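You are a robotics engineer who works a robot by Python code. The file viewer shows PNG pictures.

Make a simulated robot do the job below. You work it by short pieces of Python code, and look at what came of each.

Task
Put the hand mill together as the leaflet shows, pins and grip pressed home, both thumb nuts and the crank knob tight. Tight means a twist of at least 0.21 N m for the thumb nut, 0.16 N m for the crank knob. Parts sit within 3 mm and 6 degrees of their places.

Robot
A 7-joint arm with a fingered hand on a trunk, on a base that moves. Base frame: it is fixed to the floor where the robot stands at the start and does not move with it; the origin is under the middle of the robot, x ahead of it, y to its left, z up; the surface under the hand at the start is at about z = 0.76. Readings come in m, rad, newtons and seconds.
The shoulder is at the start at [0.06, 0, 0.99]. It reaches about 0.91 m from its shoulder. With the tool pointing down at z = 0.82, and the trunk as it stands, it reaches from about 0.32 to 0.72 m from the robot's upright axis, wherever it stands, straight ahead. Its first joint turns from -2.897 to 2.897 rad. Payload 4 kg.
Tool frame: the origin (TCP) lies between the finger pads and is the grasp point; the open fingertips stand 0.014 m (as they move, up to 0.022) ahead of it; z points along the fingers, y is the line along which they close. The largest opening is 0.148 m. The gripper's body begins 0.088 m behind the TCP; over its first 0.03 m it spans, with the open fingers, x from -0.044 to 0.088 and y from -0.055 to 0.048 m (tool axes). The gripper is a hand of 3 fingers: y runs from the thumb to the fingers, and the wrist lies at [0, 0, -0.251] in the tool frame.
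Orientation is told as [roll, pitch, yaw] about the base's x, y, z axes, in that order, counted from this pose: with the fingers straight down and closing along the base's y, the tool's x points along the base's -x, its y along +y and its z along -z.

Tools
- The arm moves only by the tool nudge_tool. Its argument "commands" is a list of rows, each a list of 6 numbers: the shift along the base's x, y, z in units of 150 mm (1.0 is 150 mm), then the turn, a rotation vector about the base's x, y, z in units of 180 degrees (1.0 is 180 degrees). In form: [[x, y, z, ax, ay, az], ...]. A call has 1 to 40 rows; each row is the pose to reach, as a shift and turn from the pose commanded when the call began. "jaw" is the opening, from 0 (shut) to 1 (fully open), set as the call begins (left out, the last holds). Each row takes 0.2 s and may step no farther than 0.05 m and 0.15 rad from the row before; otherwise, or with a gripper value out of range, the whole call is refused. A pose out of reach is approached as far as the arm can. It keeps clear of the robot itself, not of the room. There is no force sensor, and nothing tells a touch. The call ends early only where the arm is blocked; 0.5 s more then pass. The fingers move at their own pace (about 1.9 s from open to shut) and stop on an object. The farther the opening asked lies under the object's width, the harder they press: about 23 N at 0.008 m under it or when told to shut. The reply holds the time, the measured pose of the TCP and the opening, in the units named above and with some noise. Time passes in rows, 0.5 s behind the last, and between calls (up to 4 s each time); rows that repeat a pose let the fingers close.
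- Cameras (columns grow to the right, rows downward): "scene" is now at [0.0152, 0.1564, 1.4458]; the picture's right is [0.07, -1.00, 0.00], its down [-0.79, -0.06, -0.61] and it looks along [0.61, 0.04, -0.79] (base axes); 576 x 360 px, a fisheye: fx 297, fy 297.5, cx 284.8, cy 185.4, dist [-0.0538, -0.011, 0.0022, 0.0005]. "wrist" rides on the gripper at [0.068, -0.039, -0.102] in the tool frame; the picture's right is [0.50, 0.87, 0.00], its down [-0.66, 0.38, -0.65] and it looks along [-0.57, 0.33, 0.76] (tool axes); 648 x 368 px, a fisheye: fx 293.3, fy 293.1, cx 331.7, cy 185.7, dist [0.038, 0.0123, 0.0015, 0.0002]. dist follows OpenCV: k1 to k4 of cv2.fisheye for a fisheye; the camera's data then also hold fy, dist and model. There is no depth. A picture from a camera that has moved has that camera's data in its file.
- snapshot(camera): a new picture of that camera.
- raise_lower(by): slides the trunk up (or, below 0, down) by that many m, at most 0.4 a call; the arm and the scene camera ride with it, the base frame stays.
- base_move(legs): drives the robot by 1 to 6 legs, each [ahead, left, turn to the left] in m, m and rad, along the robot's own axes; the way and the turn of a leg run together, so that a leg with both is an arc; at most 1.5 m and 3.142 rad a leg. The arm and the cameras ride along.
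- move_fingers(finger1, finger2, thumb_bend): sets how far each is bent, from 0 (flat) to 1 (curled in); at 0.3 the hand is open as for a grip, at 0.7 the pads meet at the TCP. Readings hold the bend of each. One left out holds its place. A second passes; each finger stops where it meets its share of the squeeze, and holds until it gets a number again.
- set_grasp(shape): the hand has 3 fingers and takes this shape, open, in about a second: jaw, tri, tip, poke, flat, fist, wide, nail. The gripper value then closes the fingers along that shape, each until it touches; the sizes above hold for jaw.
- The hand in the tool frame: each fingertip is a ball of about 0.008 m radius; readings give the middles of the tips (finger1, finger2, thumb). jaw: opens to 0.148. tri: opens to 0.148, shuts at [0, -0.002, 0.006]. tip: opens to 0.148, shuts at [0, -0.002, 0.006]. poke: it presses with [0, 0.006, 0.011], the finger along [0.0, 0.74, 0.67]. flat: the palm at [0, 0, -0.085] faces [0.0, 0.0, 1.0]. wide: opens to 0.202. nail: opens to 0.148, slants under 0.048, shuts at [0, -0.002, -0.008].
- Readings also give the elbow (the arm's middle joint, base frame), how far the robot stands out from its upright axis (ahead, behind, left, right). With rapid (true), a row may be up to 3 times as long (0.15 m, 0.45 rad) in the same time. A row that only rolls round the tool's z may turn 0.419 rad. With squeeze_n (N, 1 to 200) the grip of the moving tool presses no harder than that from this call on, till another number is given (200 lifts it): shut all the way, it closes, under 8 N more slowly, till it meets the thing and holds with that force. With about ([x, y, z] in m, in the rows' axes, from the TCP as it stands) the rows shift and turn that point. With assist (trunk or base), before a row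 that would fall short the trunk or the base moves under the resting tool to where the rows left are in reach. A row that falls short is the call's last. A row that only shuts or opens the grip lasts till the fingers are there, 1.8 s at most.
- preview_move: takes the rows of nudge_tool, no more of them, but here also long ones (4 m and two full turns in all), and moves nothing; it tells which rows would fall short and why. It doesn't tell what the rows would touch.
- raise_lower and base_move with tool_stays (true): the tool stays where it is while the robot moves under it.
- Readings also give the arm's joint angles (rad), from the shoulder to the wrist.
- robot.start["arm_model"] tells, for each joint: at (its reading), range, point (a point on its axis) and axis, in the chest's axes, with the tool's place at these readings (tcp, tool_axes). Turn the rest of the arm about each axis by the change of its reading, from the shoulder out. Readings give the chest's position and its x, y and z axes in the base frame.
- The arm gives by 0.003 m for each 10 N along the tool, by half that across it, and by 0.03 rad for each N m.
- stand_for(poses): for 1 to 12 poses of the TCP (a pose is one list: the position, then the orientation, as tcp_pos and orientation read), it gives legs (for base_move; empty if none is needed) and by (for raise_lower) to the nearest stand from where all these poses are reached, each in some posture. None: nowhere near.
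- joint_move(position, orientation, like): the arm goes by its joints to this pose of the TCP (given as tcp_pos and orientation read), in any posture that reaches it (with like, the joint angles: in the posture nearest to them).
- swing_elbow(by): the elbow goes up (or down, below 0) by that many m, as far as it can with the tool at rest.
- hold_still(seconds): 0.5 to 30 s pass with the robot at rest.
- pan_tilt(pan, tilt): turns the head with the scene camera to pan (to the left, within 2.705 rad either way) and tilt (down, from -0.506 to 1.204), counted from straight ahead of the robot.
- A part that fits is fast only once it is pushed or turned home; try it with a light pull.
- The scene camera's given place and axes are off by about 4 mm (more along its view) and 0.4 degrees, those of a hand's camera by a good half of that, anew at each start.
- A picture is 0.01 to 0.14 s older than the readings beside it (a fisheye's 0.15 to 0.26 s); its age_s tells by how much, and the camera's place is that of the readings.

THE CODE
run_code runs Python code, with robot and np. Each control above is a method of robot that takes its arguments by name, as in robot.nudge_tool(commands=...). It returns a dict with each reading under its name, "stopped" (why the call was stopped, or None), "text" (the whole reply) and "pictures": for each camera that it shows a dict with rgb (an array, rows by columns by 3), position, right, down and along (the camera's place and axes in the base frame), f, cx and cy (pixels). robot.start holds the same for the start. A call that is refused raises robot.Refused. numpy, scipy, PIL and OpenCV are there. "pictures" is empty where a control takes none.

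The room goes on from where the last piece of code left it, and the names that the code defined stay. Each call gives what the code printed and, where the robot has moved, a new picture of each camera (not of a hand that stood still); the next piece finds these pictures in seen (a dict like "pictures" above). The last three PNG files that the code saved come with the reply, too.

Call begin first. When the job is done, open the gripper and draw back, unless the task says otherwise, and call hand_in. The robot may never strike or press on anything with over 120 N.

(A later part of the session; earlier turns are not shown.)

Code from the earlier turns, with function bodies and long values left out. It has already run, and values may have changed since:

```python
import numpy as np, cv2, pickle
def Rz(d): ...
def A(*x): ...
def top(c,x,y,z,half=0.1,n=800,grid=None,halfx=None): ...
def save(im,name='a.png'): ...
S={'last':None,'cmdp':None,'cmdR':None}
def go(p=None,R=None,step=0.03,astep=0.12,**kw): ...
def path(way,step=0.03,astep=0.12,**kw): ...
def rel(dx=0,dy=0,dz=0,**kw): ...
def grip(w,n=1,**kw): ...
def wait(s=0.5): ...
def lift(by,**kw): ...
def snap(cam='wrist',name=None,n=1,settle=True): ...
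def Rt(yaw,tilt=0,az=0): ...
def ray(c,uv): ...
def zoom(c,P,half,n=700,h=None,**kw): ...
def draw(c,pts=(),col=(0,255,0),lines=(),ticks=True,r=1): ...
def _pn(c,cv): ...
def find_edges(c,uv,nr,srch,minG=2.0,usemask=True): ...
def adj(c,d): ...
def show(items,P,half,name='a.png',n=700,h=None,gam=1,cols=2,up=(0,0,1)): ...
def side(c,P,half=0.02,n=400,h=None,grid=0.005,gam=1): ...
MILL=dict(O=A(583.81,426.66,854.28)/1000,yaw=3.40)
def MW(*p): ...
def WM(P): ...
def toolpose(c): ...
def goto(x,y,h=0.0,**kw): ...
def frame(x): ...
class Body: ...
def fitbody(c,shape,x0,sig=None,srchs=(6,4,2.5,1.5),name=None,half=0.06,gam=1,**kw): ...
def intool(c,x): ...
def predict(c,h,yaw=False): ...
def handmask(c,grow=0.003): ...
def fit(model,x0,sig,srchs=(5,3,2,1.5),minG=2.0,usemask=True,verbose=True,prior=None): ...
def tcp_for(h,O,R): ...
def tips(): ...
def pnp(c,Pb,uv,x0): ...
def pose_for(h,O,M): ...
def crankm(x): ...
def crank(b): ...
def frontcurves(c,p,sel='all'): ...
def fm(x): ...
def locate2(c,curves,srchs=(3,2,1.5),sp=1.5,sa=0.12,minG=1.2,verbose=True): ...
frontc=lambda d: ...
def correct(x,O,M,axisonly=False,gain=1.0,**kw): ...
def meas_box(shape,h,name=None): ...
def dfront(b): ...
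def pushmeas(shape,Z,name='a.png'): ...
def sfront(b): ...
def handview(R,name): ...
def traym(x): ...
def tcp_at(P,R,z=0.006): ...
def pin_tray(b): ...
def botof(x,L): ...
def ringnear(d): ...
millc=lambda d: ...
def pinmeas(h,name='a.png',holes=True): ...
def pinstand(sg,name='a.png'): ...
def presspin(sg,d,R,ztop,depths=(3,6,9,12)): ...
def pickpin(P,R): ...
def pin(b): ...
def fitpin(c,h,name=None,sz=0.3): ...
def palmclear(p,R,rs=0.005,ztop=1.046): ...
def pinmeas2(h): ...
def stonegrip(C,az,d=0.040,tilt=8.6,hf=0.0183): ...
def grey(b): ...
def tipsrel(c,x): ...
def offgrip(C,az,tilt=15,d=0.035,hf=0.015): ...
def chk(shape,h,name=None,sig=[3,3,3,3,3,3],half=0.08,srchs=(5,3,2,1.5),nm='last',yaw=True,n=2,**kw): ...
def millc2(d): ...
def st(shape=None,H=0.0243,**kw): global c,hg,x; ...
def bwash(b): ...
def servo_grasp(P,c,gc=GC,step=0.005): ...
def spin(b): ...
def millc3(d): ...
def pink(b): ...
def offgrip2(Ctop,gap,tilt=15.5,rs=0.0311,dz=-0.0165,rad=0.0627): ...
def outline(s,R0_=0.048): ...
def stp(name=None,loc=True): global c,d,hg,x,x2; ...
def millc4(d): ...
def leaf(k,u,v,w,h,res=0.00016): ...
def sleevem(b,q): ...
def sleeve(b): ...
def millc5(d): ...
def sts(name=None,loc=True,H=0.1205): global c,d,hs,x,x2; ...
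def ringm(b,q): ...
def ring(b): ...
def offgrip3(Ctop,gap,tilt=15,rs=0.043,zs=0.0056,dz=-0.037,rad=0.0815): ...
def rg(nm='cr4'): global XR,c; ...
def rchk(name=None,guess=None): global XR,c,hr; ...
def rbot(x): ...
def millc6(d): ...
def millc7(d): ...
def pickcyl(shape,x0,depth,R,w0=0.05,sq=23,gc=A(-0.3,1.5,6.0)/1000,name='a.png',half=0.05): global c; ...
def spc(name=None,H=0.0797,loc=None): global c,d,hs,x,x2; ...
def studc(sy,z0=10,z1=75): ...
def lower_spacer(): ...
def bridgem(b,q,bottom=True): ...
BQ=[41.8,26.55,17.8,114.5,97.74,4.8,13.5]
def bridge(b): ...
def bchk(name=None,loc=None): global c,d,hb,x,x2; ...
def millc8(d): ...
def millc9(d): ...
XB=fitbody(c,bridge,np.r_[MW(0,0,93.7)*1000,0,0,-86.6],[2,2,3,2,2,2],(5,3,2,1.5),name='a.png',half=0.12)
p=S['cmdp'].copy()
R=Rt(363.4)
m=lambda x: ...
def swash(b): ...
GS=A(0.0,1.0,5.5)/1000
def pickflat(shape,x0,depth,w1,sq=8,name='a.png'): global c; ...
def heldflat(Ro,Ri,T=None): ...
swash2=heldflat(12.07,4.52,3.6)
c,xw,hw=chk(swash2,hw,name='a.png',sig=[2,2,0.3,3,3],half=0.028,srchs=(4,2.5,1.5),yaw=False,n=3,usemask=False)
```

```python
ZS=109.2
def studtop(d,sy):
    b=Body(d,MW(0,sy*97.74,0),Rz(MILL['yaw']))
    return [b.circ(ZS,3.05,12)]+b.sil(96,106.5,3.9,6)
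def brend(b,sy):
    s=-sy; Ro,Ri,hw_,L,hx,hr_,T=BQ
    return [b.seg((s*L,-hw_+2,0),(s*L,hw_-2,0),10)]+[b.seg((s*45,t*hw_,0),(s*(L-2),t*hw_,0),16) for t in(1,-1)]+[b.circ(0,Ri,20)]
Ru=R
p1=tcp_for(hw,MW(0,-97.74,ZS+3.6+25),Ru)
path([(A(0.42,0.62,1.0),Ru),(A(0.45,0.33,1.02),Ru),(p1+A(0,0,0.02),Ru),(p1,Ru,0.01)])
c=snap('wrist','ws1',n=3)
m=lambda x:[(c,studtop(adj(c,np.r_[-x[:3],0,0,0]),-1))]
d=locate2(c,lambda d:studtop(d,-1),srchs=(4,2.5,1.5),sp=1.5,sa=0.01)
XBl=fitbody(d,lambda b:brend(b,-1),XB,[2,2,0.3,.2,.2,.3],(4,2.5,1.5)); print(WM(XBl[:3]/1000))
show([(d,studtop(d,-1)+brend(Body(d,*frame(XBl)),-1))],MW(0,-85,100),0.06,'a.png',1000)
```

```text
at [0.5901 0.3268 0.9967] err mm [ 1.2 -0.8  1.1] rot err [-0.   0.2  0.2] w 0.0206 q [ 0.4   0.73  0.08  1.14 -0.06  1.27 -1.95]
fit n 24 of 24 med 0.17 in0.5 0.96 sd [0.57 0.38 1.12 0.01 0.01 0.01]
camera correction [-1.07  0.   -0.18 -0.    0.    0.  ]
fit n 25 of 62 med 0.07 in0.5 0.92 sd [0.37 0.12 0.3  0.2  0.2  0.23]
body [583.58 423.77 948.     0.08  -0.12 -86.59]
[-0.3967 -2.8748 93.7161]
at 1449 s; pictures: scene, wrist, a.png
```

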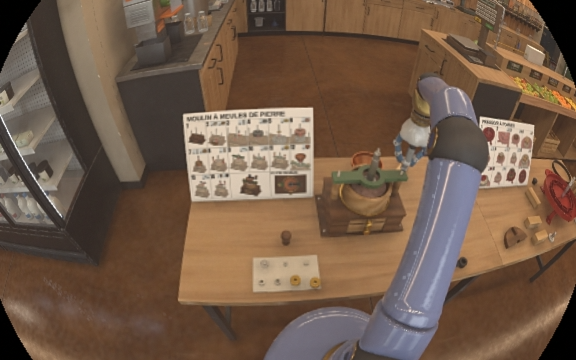

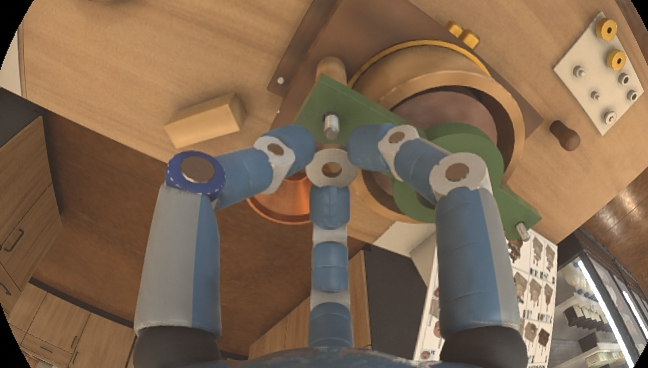

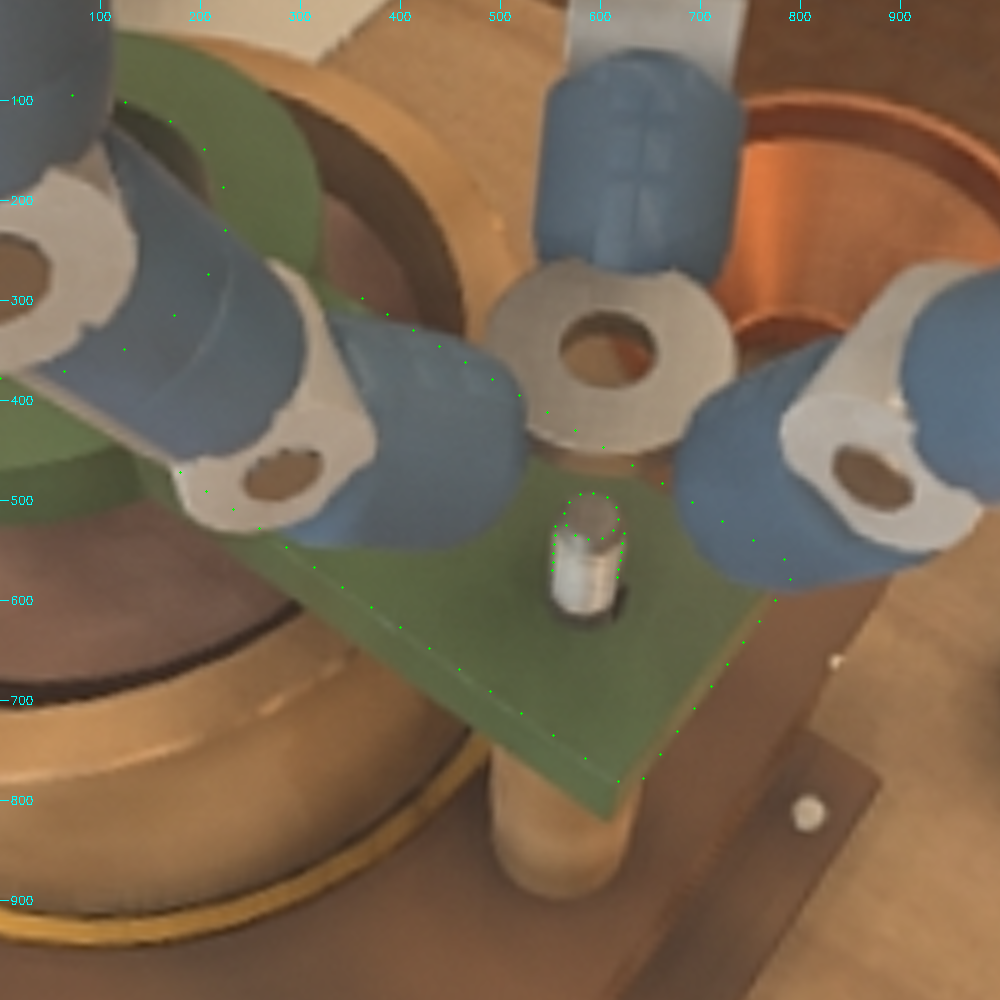

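```python
def calib(d,cvs,srch=3.0,minG=3.0):
    "snap model curves to the edges seen by the corrected camera d"
    out=[]
    for cv in cvs:
        uv,nr=_pn(d,cv); e,ok,g=find_edges(d,uv,nr,srch,minG,False)
        H,W=d['rgb'].shape[:2]; D=np.linalg.norm(cv-d['position'],axis=1)
        ok&=handmask(d)[np.clip(uv[:,1].astype(int),0,H-1),np.clip(uv[:,0].astype(int),0,W-1)]>D
        off=((e-uv)*nr).sum(1)
        if ok.sum()<4: continue
        t=np.arange(len(cv)); med=np.median(off[ok]); gd=ok&(np.abs(off-med)<1.0)
        if gd.sum()<4: continue
        o=np.polyval(np.polyfit(t[gd],off[gd],1),t); i0,i1=t[gd][0],t[gd][-1]+1
        out.append((d['position']+ray(d,uv+nr*o[:,None])*D[:,None])[i0:i1])
    return out
def localcurves(d,sy):
    b=Body(d,MILL['O'],Rz(MILL['yaw'])); bb=Body(d,*frame(XB)); s=-sy
    cv=b.sil(6,60,11.85,12,cy=sy*97.74)+[b.seg((-82.68,sy*40,0),(-82.68,sy*117,0),14),b.seg((-78,sy*119.61,0),(40,sy*119.61,0),20),b.near(5.33,79.57,45,16)]
    cv+=[bb.seg((s*50,-17.8,-13.5),(s*112,-17.8,-13.5),14),bb.seg((s*114.5,-16,0),(s*114.5,10,0),8)]
    return cv
LCV={}
LCV[-1]=calib(d,localcurves(d,-1)); print([len(k) for k in LCV[-1]])
def overstud(shape,h,sy,name='a.png',zprior=0.3):
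    global c,d
    c=snap('wrist','os',n=3); d=locate2(c,lambda d:LCV[sy],srchs=(3,2,1.5),sp=1.2,sa=0.08)
    x0=predict(d,h,False); x=fitbody(d,shape,x0,[2,2,zprior,3,3],(3,2,1.5),usemask=False)
    e=WM(x[:3]/1000)-A(0,sy*97.74,0); print('offset from stud axis',np.round(e,2))
    if name: show([(d,studtop(d,sy)[:1]+shape(Body(d,*frame(x))))],x[:3]/1000,0.022,name,800)
    return x,e
xw,e=overstud(swash2,hw,-1,None)
v=Rz(MILL['yaw'])@A(-e[0],-e[1],ZS+3.6+2.5-e[2])/1000; rel(*v,step=0.006)
xw,e=overstud(swash2,hw,-1)
```

```text
[10, 9, 6, 16, 13, 13, 6]
fit n 72 of 73 med 0.11 in0.5 0.94 sd [0.31 0.24 0.43 0.06 0.07 0.09]
camera correction [-1.02  0.18 -0.37 -0.02  0.02  0.  ]
fit n 41 of 41 med 0.15 in0.5 0.95 sd [0.19 0.14 0.28 0.86 0.64]
body [590.02 329.11 992.46   1.69   1.07]
offset from stud axis [  0.41  -0.01 138.18]
at [0.5896 0.3286 0.9735] err mm [1.1 1.  0.8] rot err [-0.   0.2  0.2] w 0.0191 q [ 0.38  0.75  0.05  1.19 -0.04  1.21 -1.96]
fit n 68 of 73 med 0.12 in0.5 0.90 sd [0.29 0.23 0.37 0.06 0.07 0.08]
camera correction [-0.64  0.67 -0.56 -0.07 -0.02 -0.04]
fit n 41 of 41 med 0.20 in0.5 0.95 sd [0.19 0.14 0.28 0.74 0.64]
body [589.58 329.78 968.83  -0.7    1.85]
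offset from stud axis [  0.02   0.69 114.55]
at 1452 s; pictures: scene, wrist, a.png
```

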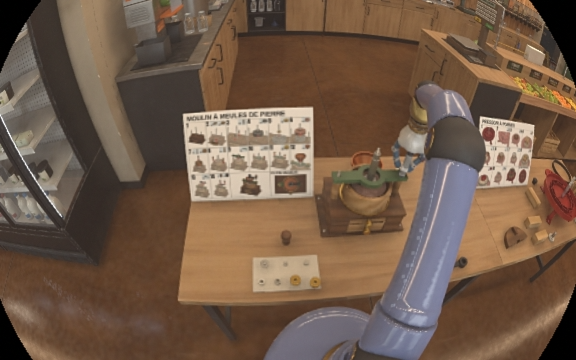

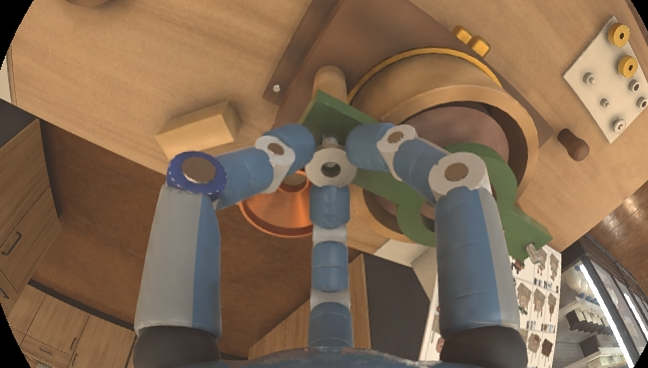

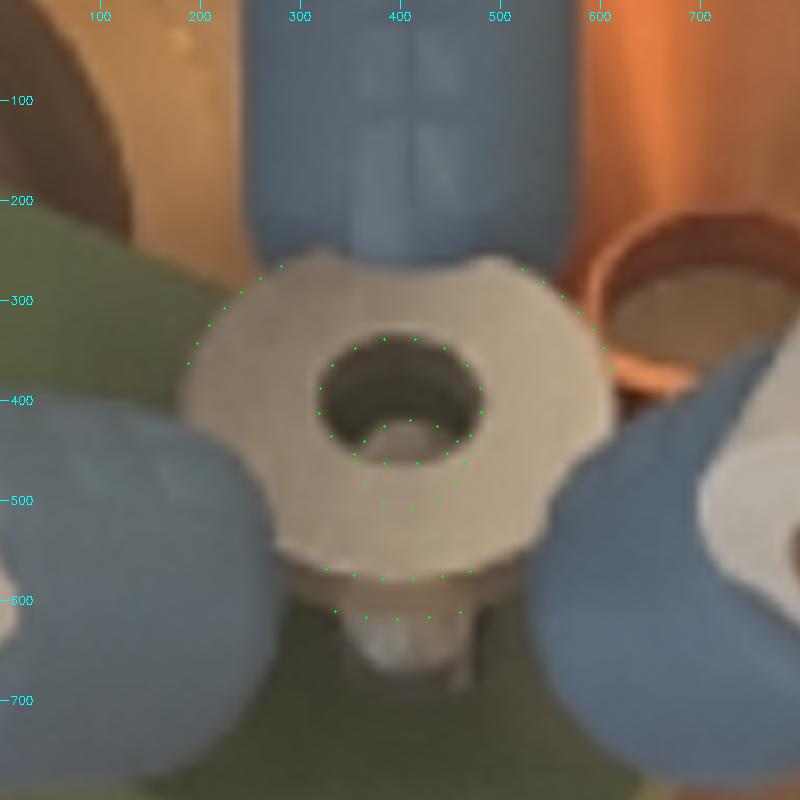

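```python
rel(0,-0.0007,-0.001,step=0.001); rel(0,0,-0.0088,step=0.0015)
xw,e=overstud(swash2,hw,-1,zprior=1.0)
```

```text
at [0.5892 0.327  0.9728] err mm [0.7 0.1 1.1] rot err [-0.   0.2  0.2] w 0.0193 q [ 0.38  0.75  0.05  1.18 -0.04  1.21 -1.96]
at [0.5878 0.3268 0.9638] err mm [-0.7 -0.1  0.9] rot err [-0.   0.2  0.2] w 0.0193 q [ 0.38  0.76  0.05  1.2  -0.04  1.19 -1.96]
fit n 65 of 73 med 0.11 in0.5 0.94 sd [0.28 0.27 0.35 0.07 0.07 0.08]
camera correction [ 0.59  0.19 -0.17 -0.03 -0.03 -0.07]
fit n 38 of 41 med 0.18 in0.5 0.79 sd [0.39 0.26 0.59 0.92 0.88]
body [589.54 328.49 959.34   2.32   1.06]
offset from stud axis [ -0.1   -0.59 105.06]
at 1454 s; pictures: scene, wrist, a.png
```

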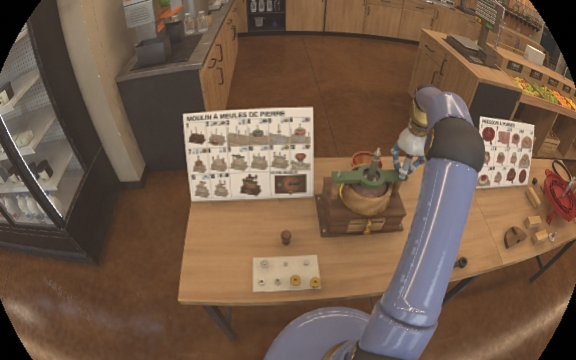

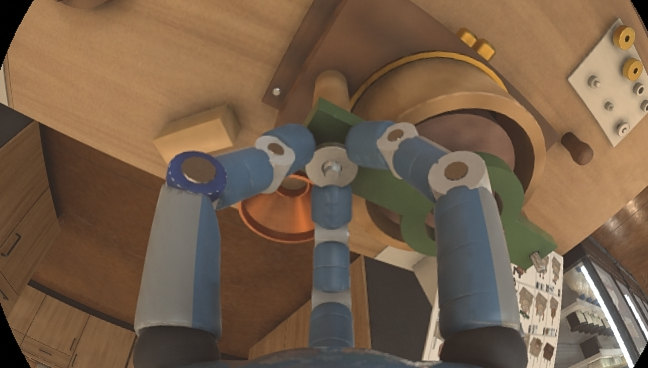

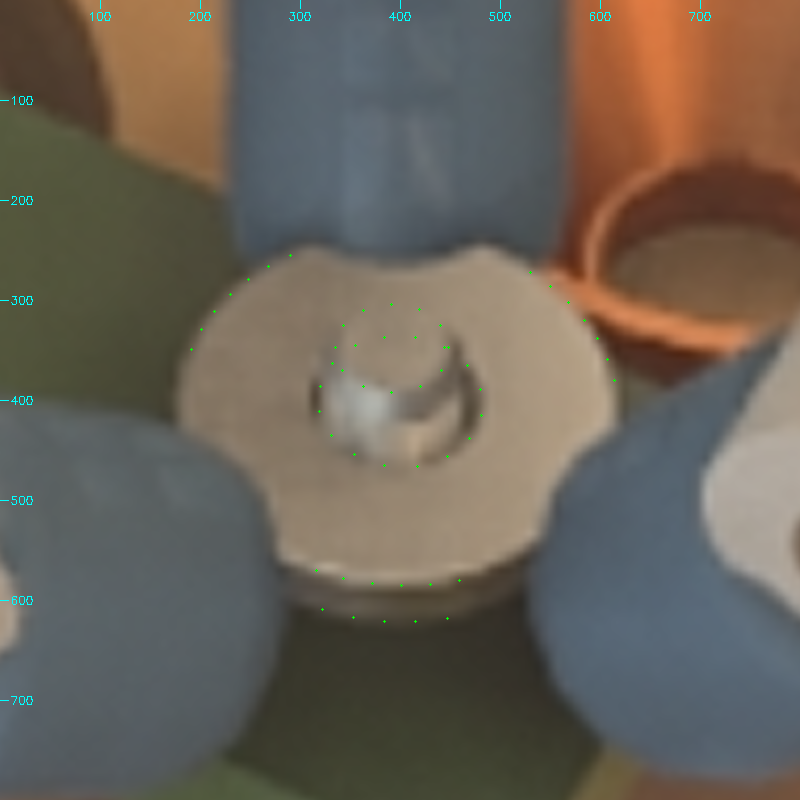

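```python
grip(0.028); grip(0.042); wait(0.5)
rel(0,0,0.02,step=0.005)
c=snap('wrist','ws1done',n=3); d=locate2(c,lambda d:LCV[-1],srchs=(3,2,1.5),sp=1.2,sa=0.08)
xw=fitbody(d,lambda b:[b.circ(0,12.07,24)],np.r_[MW(0,-97.74,97.2)*1000,0,0],[.5,.5,2,2,2],(3,2,1.5)); print(WM(xw[:3]/1000))
save([draw(zoom(d,MW(0,-97.74,100),0.022,700),[Body(d,*frame(xw)).circ(0,12.07,24)]),side(d,MW(0,-97.74,100),0.022,700)],'a.png')
```

```text
at [0.5878 0.3268 0.9639] err mm [-0.7 -0.1  1. ] rot err [-0.   0.2  0.2] w 0.0267 q [ 0.38  0.76  0.05  1.2  -0.04  1.19 -1.96]
at [0.5878 0.3268 0.9639] err mm [-0.7 -0.1  1. ] rot err [-0.   0.2  0.2] w 0.0412 q [ 0.38  0.76  0.05  1.2  -0.04  1.19 -1.96]
at [0.5877 0.3273 0.9839] err mm [-0.8  0.4  1. ] rot err [-0.   0.2  0.2] w 0.0412 q [ 0.38  0.74  0.05  1.17 -0.04  1.23 -1.96]
fit n 68 of 73 med 0.11 in0.5 0.96 sd [0.3  0.25 0.41 0.06 0.07 0.09]
camera correction [-0.54  0.21 -0.04 -0.06 -0.01  0.01]
fit n 24 of 24 med 0.14 in0.5 1.00 sd [0.3  0.2  0.59 0.91 0.85]
body [589.72 329.54 950.59  -0.93   0.54]
[  0.1381 -97.2962  96.3083]
at 1459 s; pictures: scene, wrist, a.png
```

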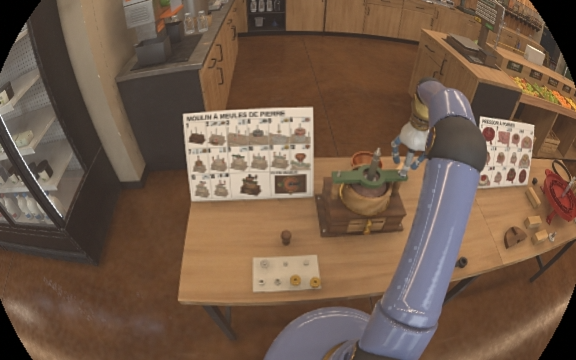

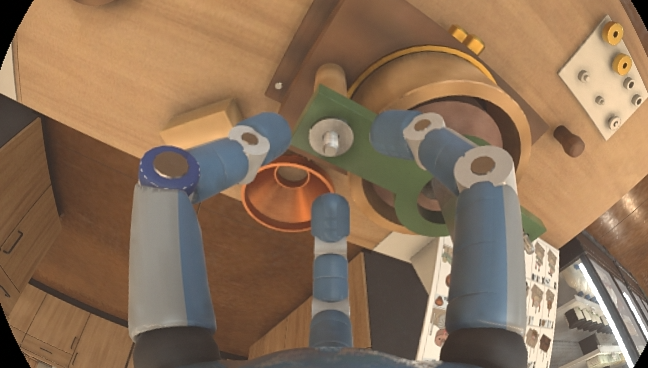

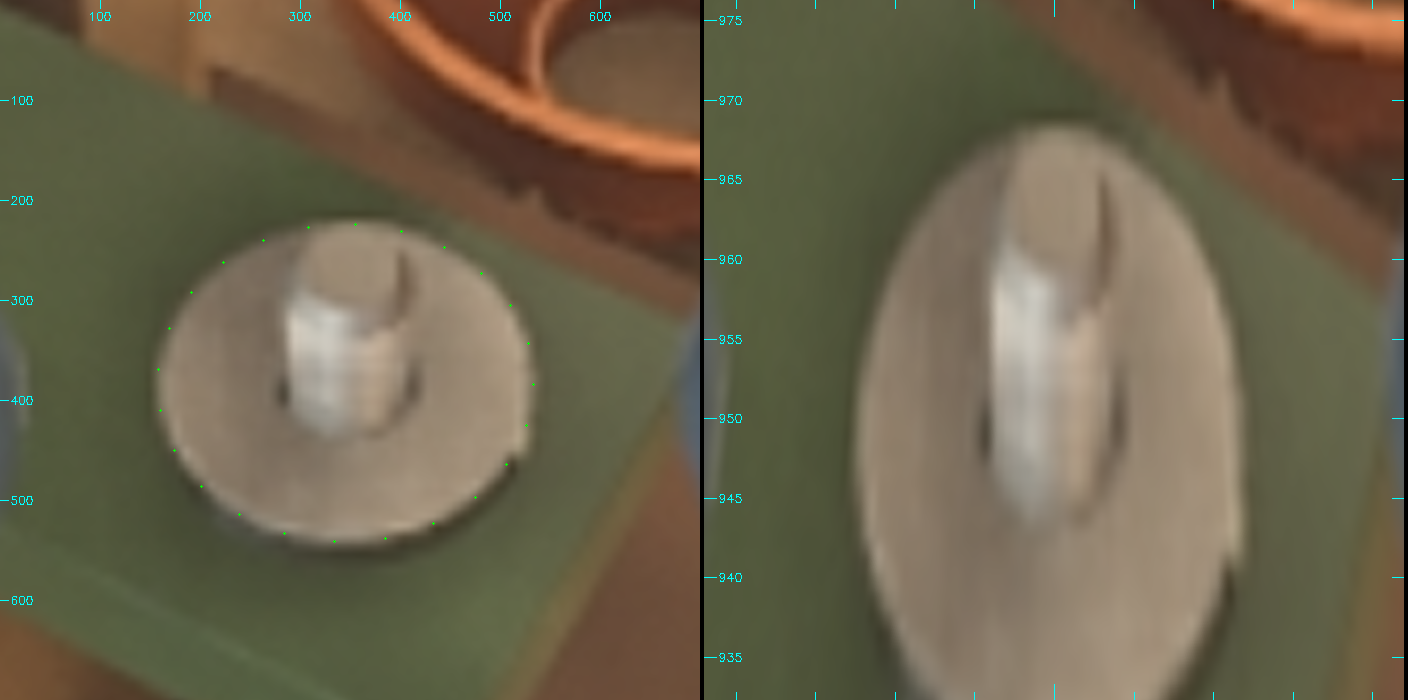

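```python
R=Rt(303.4)
path([(S['cmdp']+A(0,0,0.04),S['cmdR']),(A(0.45,0.33,1.03),S['cmdR']),(A(0.41,0.66,0.97),R),(A(0.394,0.731,0.81),R)])
grip(0.045)
def pickflat(shape,held,x0,depth,w1,sq=8,name='a.png'):
    global c
    x=np.array(x0,float); sig=[3,3,0.3,.1,.1]+[10]*(len(x)-5)
    for it in range(3):
        c=snap('wrist','pf',n=3); x=fitbody(c,shape,x,sig,(4,2.5,1.5)); x[2]=x0[2]
        p,R_=toolpose(c); e=x[:3]/1000+A(0,0,-depth)-(p+R_@GS)
        if np.linalg.norm(e)<0.0007 or it==2: break
        servo_grasp(x[:3]/1000+A(0,0,-depth),c,GS,step=0.008)
    h=intool(c,x); print('before closing',h[0]*1000)
    grip(w1); grip(0.0,n=3,squeeze_n=sq); wait(1); tips()
    rel(0,0,0.012,step=0.003); rel(0,0,0.02,step=0.008)
    h=(A(-0.3e-3,1.0e-3,h[0][2]),h[1])
    c,x,h=chk(held,h,name=name,sig=[2,2,0.4,4,4]+[10]*(len(x)-5),half=0.028,srchs=(4,2.5,1.5),yaw=len(x)>5,n=3,usemask=False); tips()
    return x,h
xw,hw=pickflat(swash,swash2,np.r_[394.0,731.0,777.3,0,0],0.0018,0.030)
```

```text
at [0.394  0.7332 0.8102] err mm [0.  2.2 0.2] rot err [ 0.   0.2 -0.1] w 0.0414 q [-0.42  0.62  0.15  2.07 -0.19  0.46  0.13]
at [0.3941 0.7331 0.8106] err mm [0.1 2.1 0.6] rot err [0.1 0.1 0. ] w 0.0443 q [-0.42  0.62  0.15  2.07 -0.19  0.46  0.13]
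fit n 36 of 36 med 0.26 in0.5 0.64 sd [0.16 0.11 0.28 0.1  0.1 ]
body [393.72 731.46 777.14  -0.     0.  ]
shift [ -1.4   -1.84 -29.22]
at [0.3929 0.7297 0.7815] err mm [0.3 0.5 0.7] rot err [0.  0.2 0. ] w 0.0448 q [-0.43  0.69  0.13  2.07 -0.21  0.39  0.14]
fit n 36 of 36 med 0.47 in0.5 0.50 sd [0.18 0.11 0.27 0.1  0.1 ]
body [393.78 731.15 776.93   0.01   0.03]
shift [ 0.12  0.72 -0.58]
at [0.3923 0.7298 0.7822] err mm [-0.4 -0.1  2. ] rot err [0.1 0.1 0. ] w 0.0448 q [-0.43  0.7   0.13  2.07 -0.21  0.39  0.14]
fit n 36 of 36 med 0.36 in0.5 0.67 sd [0.18 0.11 0.26 0.1  0.1 ]
body [393.46 730.14 776.98   0.02   0.04]
before closing [-0.3621  1.1328  3.9239]
at [0.3924 0.7299 0.7821] err mm [-0.3  0.   1.9] rot err [0.  0.2 0. ] w 0.0312 q [-0.43  0.7   0.13  2.07 -0.21  0.39  0.14]
at [0.3921 0.7297 0.782 ] err mm [-0.6 -0.2  1.8] rot err [0.  0.2 0. ] w 0.022 q [-0.43  0.7   0.13  2.07 -0.21  0.39  0.14]
bend [0.65, 0.65, 0.65] r [17.7 19.2 13.8] z [3.4 4.7 4.3] w 0.0218
at [0.3918 0.7302 0.7934] err mm [-0.9  0.3  1.2] rot err [0.  0.2 0. ] w 0.0217 q [-0.42  0.66  0.13  2.08 -0.2   0.42  0.14]
at [0.3921 0.731  0.8142] err mm [-0.6  1.1  2. ] rot err [0.1 0.1 0. ] w 0.0217 q [-0.41  0.61  0.15  2.08 -0.19  0.46  0.13]
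fit n 41 of 41 med 0.26 in0.5 0.76 sd [0.27 0.15 0.37 0.88 0.7 ]
body [395.46 731.64 809.55  -0.1    0.83]
in tool [-1.4   3.3   4.03] drot [0.8  0.38 0.09]
bend [0.65, 0.65, 0.65] r [18.3 19.2 13.8] z [4.7 4.7 4.3] w 0.0217
at 1474 s; pictures: scene, wrist, a.png
```

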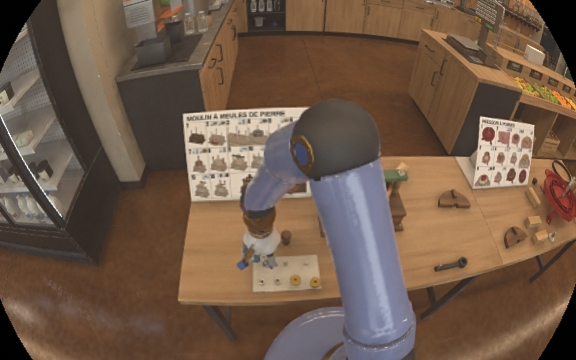

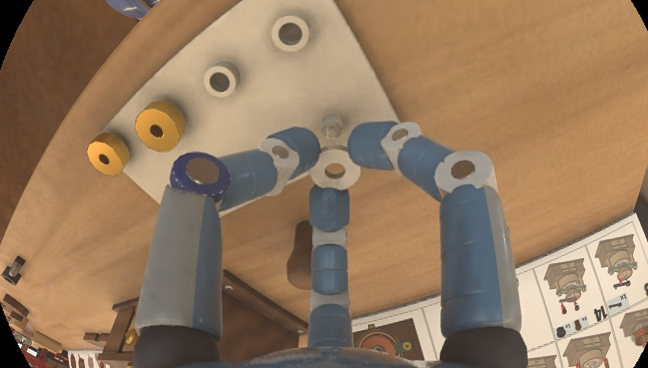

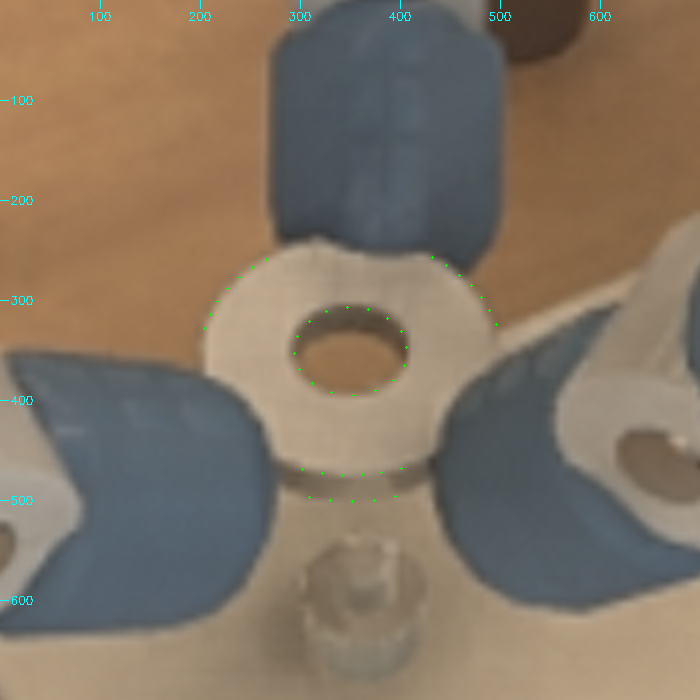

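```python
p1=tcp_for(hw,MW(0,97.74,ZS+3.6+25),R)
path([(A(0.42,0.70,0.97),R),(p1+A(-0.02,0.03,0.02),R),(p1,R,0.01)])
c=snap('wrist','ws2',n=3)
d=locate2(c,lambda d:studtop(d,1),srchs=(4,2.5,1.5),sp=1.5,sa=0.01)
def localcurves(d,sy):
    b=Body(d,MILL['O'],Rz(MILL['yaw'])); bb=Body(d,*frame(np.r_[MW(0,-0.5,93.7)*1000,0,0,-86.6])); s=-sy
    cv=b.sil(6,60,11.85,12,cy=sy*97.74)+[b.seg((-82.68,sy*40,0),(-82.68,sy*117,0),14),b.seg((-78,sy*119.61,0),(40,sy*119.61,0),20),b.near(5.33,79.57,45,16)]
    cv+=[bb.seg((s*50,-17.8,-13.5),(s*112,-17.8,-13.5),14),bb.seg((s*114.5,-16,0),(s*114.5,10,0),8)]
    return cv
LCV[1]=calib(d,localcurves(d,1)); print([len(k) for k in LCV[1]])
show([(d,studtop(d,1)+LCV[1])],MW(0,85,70),0.09,'b.png',1000)
xw,e=overstud(swash2,hw,1,None); hw=intool(d,xw)
v=Rz(MILL['yaw'])@A(-e[0],-e[1],ZS+3.6+2.5-e[2])/1000; rel(*v,step=0.006)
xw,e=overstud(swash2,hw,1)
```

```text
at [0.575  0.5239 0.9957] err mm [ 0.5  0.3 -0.4] rot err [0.  0.2 0. ] w 0.0214 q [ 0.08  0.57  0.11  1.42 -0.07  1.15 -0.54]
fit n 24 of 24 med 0.19 in0.5 0.88 sd [0.62 0.31 1.1  0.01 0.01 0.01]
camera correction [-0.18  0.13  0.85 -0.   -0.    0.  ]
[9, 11, 7, 14, 13, 14, 6]
fit n 73 of 74 med 0.08 in0.5 0.99 sd [0.31 0.26 0.4  0.06 0.07 0.09]
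camera correction [-0.19  0.16  0.85 -0.02  0.01  0.02]
fit n 41 of 41 med 0.24 in0.5 0.68 sd [0.22 0.13 0.29 0.86 0.65]
body [578.08 524.48 991.94  -0.27  -0.01]
offset from stud axis [  0.08   0.24 137.66]
at [0.5741 0.5226 0.9742] err mm [-0.3 -0.7  0.5] rot err [0.1 0.1 0. ] w 0.0218 q [ 0.08  0.59  0.11  1.46 -0.07  1.1  -0.54]
fit n 63 of 74 med 0.10 in0.5 0.98 sd [0.29 0.26 0.35 0.07 0.07 0.09]
camera correction [-0.72  0.02  0.01 -0.03  0.02 -0.01]
fit n 41 of 41 med 0.23 in0.5 0.85 sd [0.21 0.12 0.28 0.79 0.65]
body [577.77 524.43 969.58  -0.47   0.51]
offset from stud axis [ -0.23   0.21 115.3 ]
at 1481 s; pictures: scene, wrist, b.png, a.png
```

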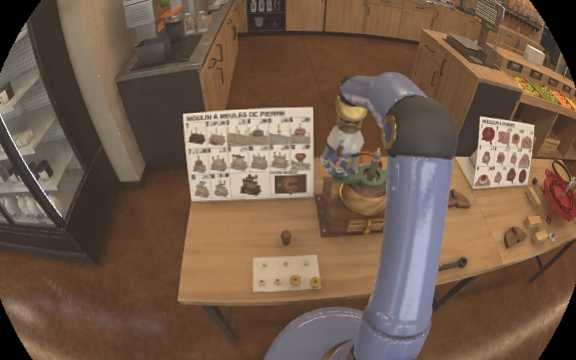

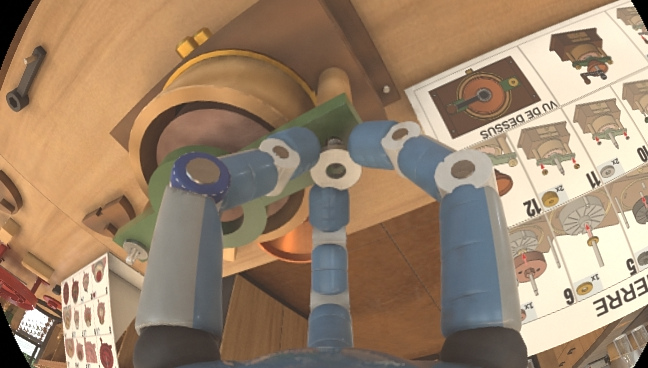

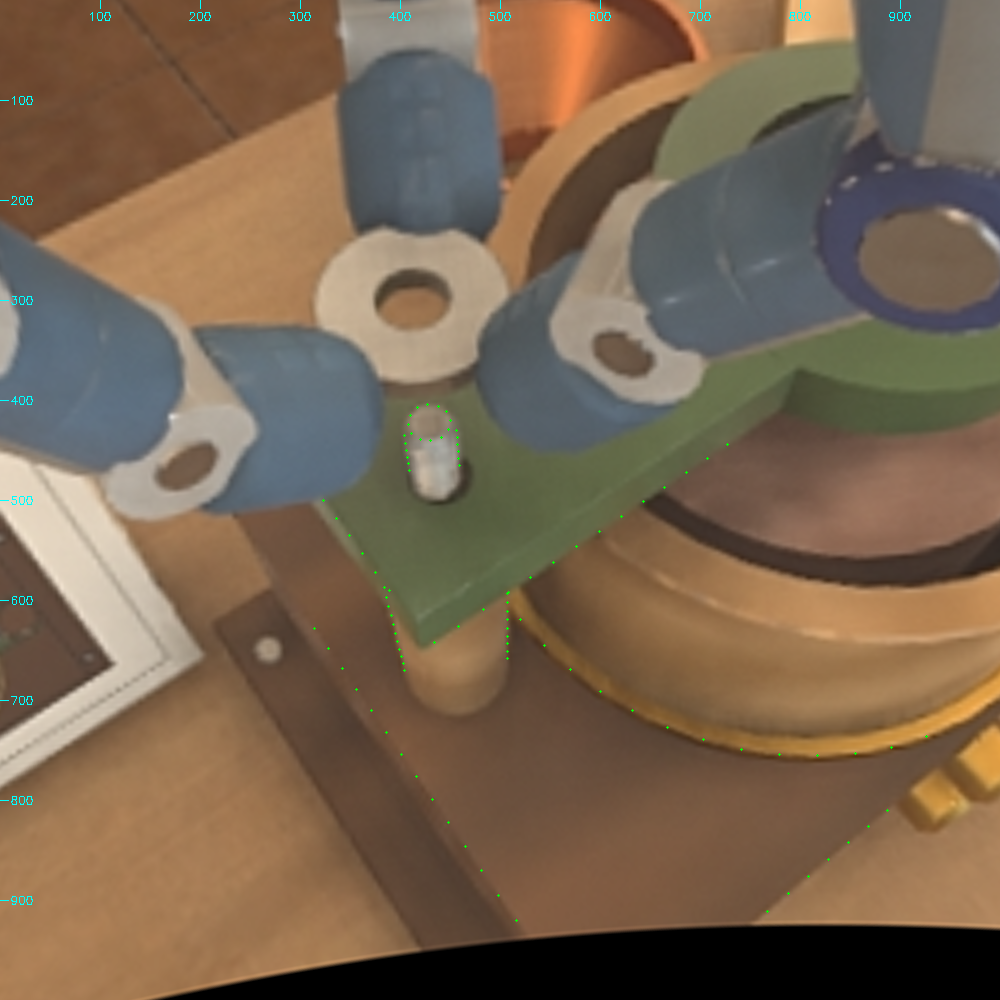

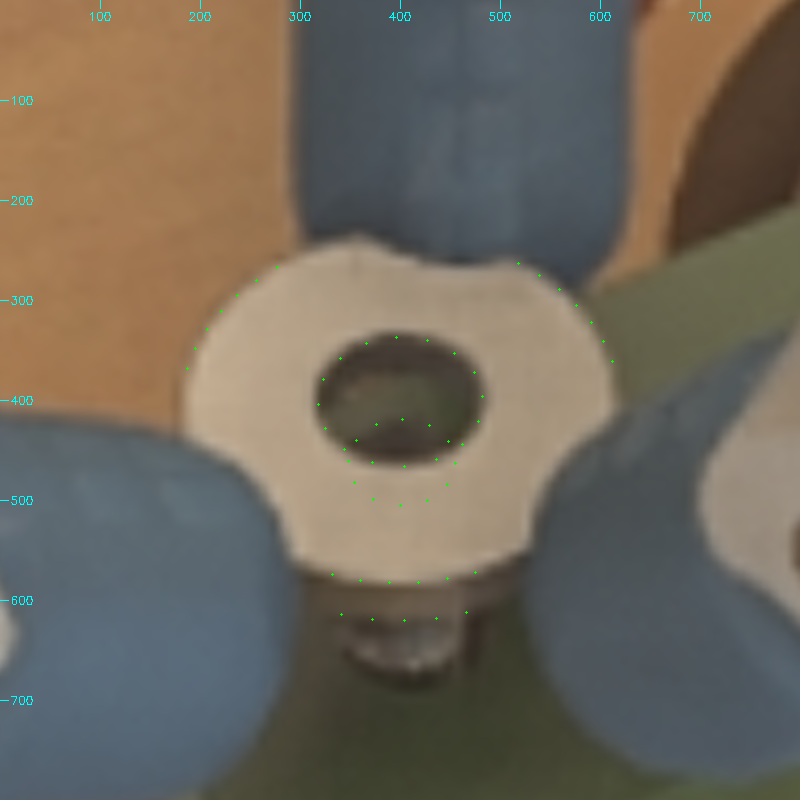

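```python
rel(0.0002,-0.0001,-0.0108,step=0.0015)
xw,e=overstud(swash2,hw,1,zprior=1.0)
```

```text
at [0.5743 0.5236 0.9642] err mm [-0.3  0.4  1.3] rot err [0.1 0.1 0. ] w 0.0222 q [ 0.08  0.61  0.11  1.47 -0.07  1.07 -0.54]
fit n 61 of 74 med 0.11 in0.5 0.92 sd [0.28 0.27 0.34 0.07 0.07 0.09]
camera correction [-0.19 -0.1  -0.03 -0.02  0.   -0.  ]
fit n 39 of 41 med 0.24 in0.5 0.82 sd [0.46 0.22 0.63 0.83 0.85]
body [578.06 524.82 959.16   0.15   1.96]
offset from stud axis [  0.08   0.58 104.88]
at 1484 s; pictures: scene, wrist, a.png
```

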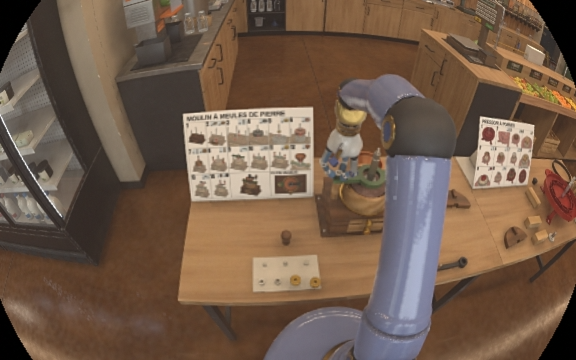

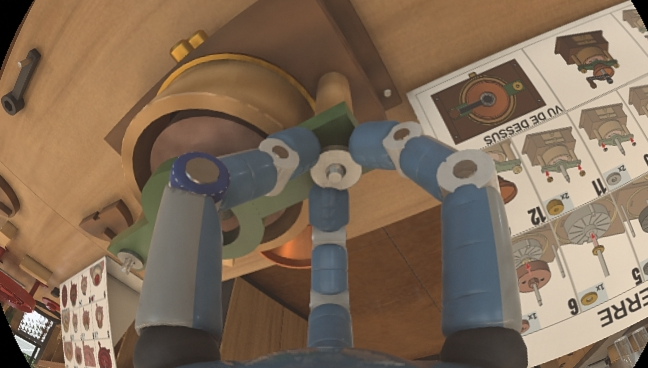

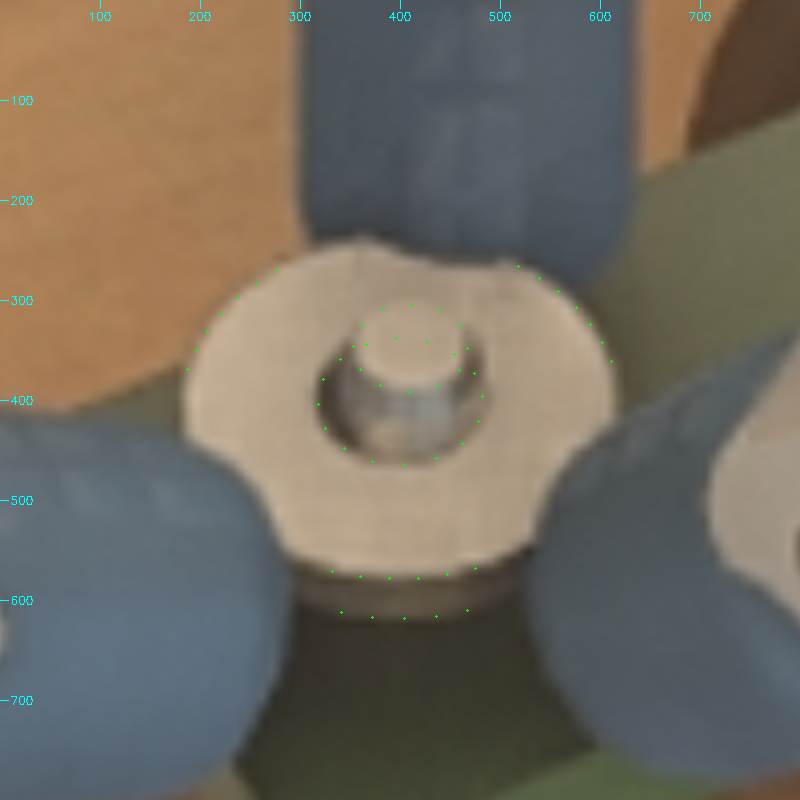

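```python
grip(0.028); grip(0.042); wait(0.5)
rel(0,0,0.02,step=0.005)
c=snap('wrist','ws2done',n=3); d=locate2(c,lambda d:LCV[1],srchs=(3,2,1.5),sp=1.2,sa=0.08)
xw=fitbody(d,lambda b:[b.circ(0,12.07,24)],np.r_[MW(0,97.74,97.2)*1000,0,0],[.5,.5,2,2,2],(3,2,1.5)); print(WM(xw[:3]/1000))
save([draw(zoom(d,MW(0,97.74,100),0.022,700),[Body(d,*frame(xw)).circ(0,12.07,24)])],'b.png')
path([(S['cmdp']+A(0,0,0.03),R),(A(0.43,0.62,1.0),R)])
grip(0.052); goto(-0.09,0.55,tool_stays=True); lift(-0.04)
R=Rt(303.4)
go(A(0.3418,0.6436,0.812),R)
c1=snap('wrist','na0',n=3)
save([draw(zoom(c1,A(0.3418,0.6436,0.778),0.025,700),[]),top(c1,0.3418,0.6436,0.7812,0.02,700,grid=0.005)],'a.png')
```

```text
at [0.5743 0.5236 0.9643] err mm [-0.3  0.4  1.4] rot err [0.1 0.1 0. ] w 0.0276 q [ 0.08  0.61  0.11  1.47 -0.07  1.07 -0.54]
at [0.5743 0.5236 0.9643] err mm [-0.3  0.4  1.4] rot err [0.1 0.1 0. ] w 0.0421 q [ 0.08  0.61  0.11  1.47 -0.07  1.07 -0.54]
at [0.5753 0.5241 0.9843] err mm [0.7 0.9 1.4] rot err [0.1 0.1 0. ] w 0.0422 q [ 0.08  0.58  0.11  1.44 -0.07  1.12 -0.54]
fit n 67 of 74 med 0.08 in0.5 0.96 sd [0.3  0.25 0.38 0.06 0.07 0.09]
camera correction [-0.73  0.49 -0.01 -0.   -0.    0.  ]
fit n 24 of 24 med 0.17 in0.5 0.96 sd [0.33 0.17 0.6  0.95 0.85]
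body [578.33 523.55 950.38   0.21   0.99]
[ 0.2794 97.0424 96.0965]
at [0.4314 0.6219 1.0013] err mm [1.4 1.9 1.3] rot err [-0.  -0.1 -0.1] w 0.0422 q [-0.08  0.2   0.19  1.97 -0.05  0.97 -0.29]
at [0.4317 0.6218 1.0012] err mm [1.7 1.8 1.2] rot err [ 0.  0. -0.] w 0.0523 q [-0.08  0.21  0.19  1.97 -0.04  0.97 -0.29]
t 1492.6 tcp [0.4327, 0.6212, 1.001] rpy [  0.    0.1 -56.7] w 0.0521 bend [0.56, 0.56, 0.56] q [-0.03  0.41  0.15  1.68 -0.07  1.06 -0.38] stop None
[-0.0903, 0.5566, 0.002]
t 1494.0 tcp [0.4323, 0.6206, 0.9619] rpy [ -0.1   0.1 -56.7] w 0.0521 bend [0.56, 0.56, 0.56] q [-0.03  0.4   0.15  1.68 -0.07  1.06 -0.38] stop None
at [0.3424 0.6442 0.8124] err mm [0.6 0.6 0.4] rot err [ 0.   0.  -0.1] w 0.0524 q [-0.12  0.48  0.13  2.14 -0.12  0.52 -0.24]
at 1496 s; pictures: scene, wrist, b.png, a.png
```

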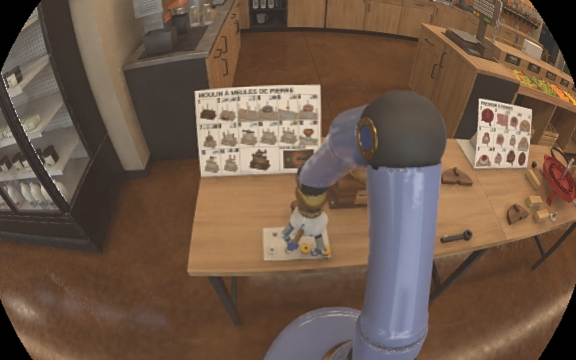

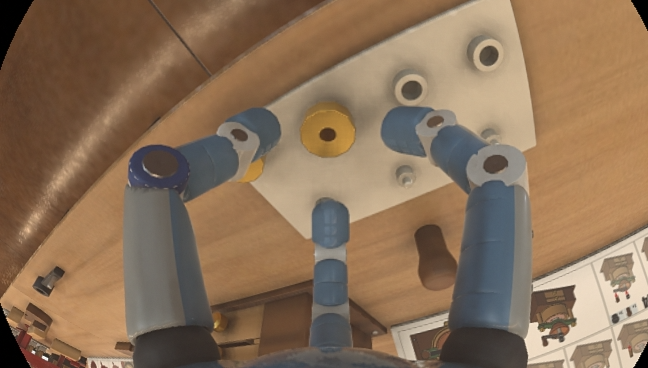

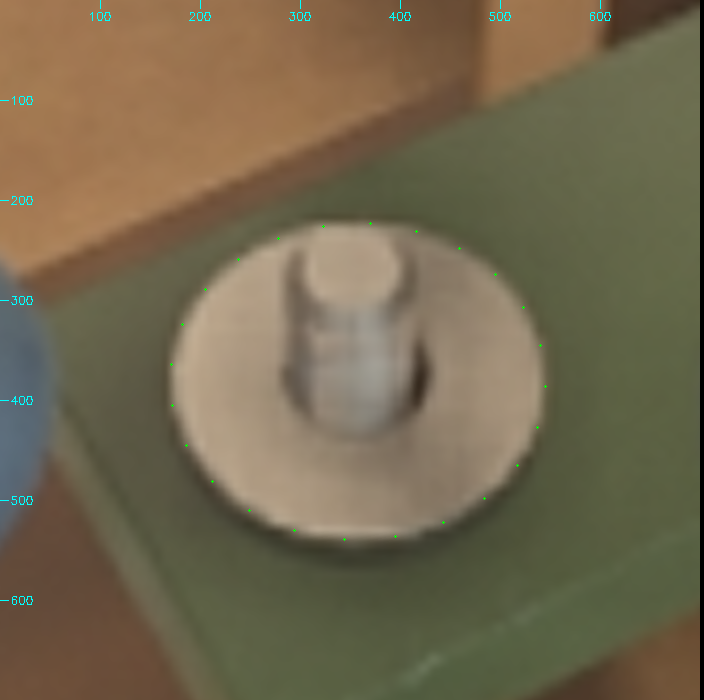

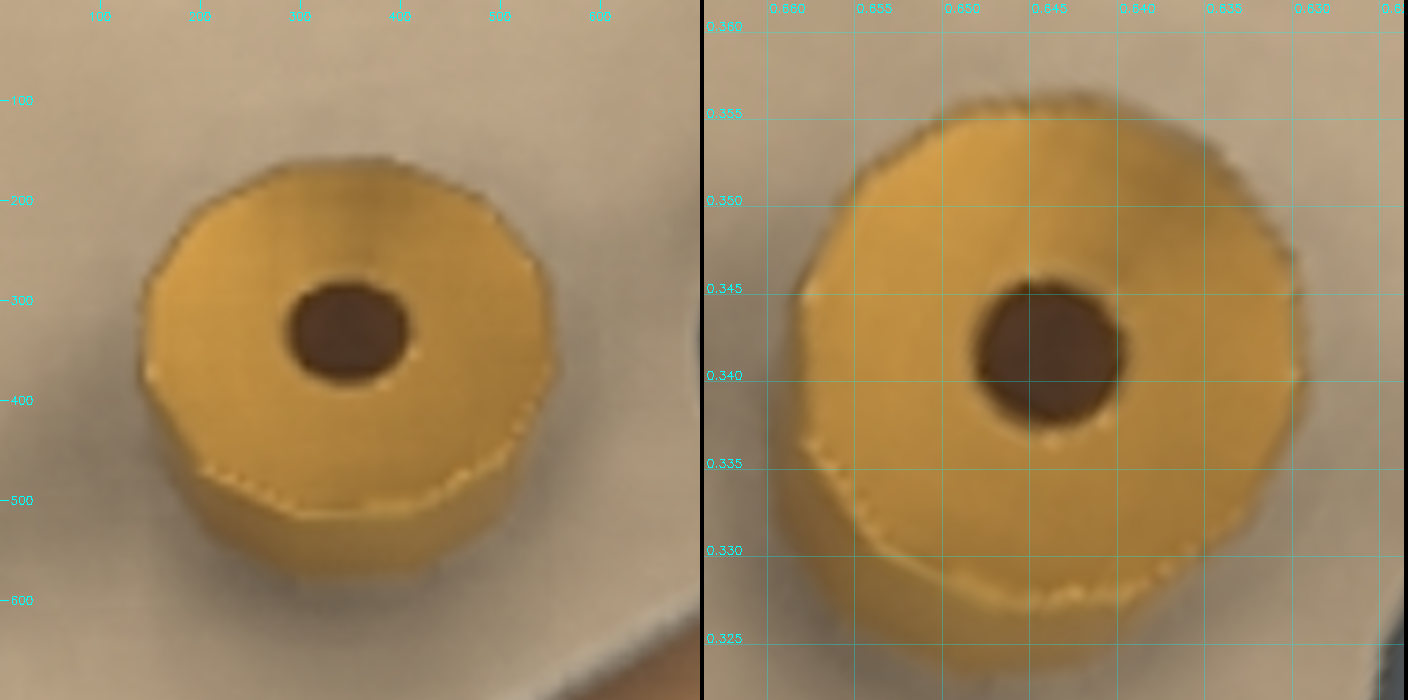

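```python
def poly12(b,z,Rv,lo=0,hi=180,n=4):
    out=[]
    for i in range(12):
        a=30*i+15; rel_=abs((a-b.az+180)%360-180)
        if lo<=rel_<=hi:
            v0=A(Rv*np.cos(np.radians(30*i)),Rv*np.sin(np.radians(30*i)),z); v1=A(Rv*np.cos(np.radians(30*i+30)),Rv*np.sin(np.radians(30*i+30)),z)
            out.append((i,v0,v1))
    return out
class NutShape:
    "edge choice is frozen at the first call so that the point count stays the same in a fit"
    def __init__(s,zones,Rv=14.7,H=11.5,Ri=4.3,bottom=25): s.z=zones; s.Rv=Rv; s.H=H; s.Ri=Ri; s.bottom=bottom; s.sel=None
    def __call__(s,b):
        if s.sel is None:
            s.sel=[(0,e[0]) for lo,hi in s.z for e in poly12(b,0,1,lo,hi)]+[(1,e[0]) for e in poly12(b,0,1,0,s.bottom)]
        cv=[b.circ(0,s.Ri,16)]
        for lv,i in s.sel:
            v=[A(s.Rv*np.cos(np.radians(30*j)),s.Rv*np.sin(np.radians(30*j)),-s.H*lv) for j in(i,i+1)]
            cv.append(b.seg(v[0]*.85+v[1]*.15,v[0]*.15+v[1]*.85,4))
        return cv
best=None
for y0 in (0,10,20):
    ns=NutShape([(0,180)],bottom=45)
    def m(x):
        ns.Rv,ns.H,ns.Ri=x[6:9]; return [(c1,ns(Body(c1,*frame(x[:6]))))]
    xn=fit(m,[341.7,643.8,781.2,0,0,y0,14.7,11.5,4.3],[3,3,.1,.1,.1,15,1,2,1],(3,2,1.5)); print(np.round(xn,2))
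show(m(xn),xn[:3]/1000,0.025,'a.png')
```

```text
fit n 75 of 76 med 0.13 in0.5 0.91 sd [0.07 0.06 0.1  0.1  0.1  1.04]
[341.71 643.87 781.2    0.01  -0.    -7.59  15.29   9.37   4.3 ]
fit n 76 of 76 med 0.12 in0.5 0.91 sd [0.07 0.05 0.1  0.1  0.1  0.98]
[341.74 643.88 781.2   -0.    -0.    18.5   15.26   9.53   4.3 ]
fit n 76 of 76 med 0.12 in0.5 0.92 sd [0.07 0.05 0.1  0.1  0.1  0.99]
[341.73 643.89 781.2    0.01  -0.    19.88  15.25   9.42   4.29]
at 1496 s; pictures: a.png
```

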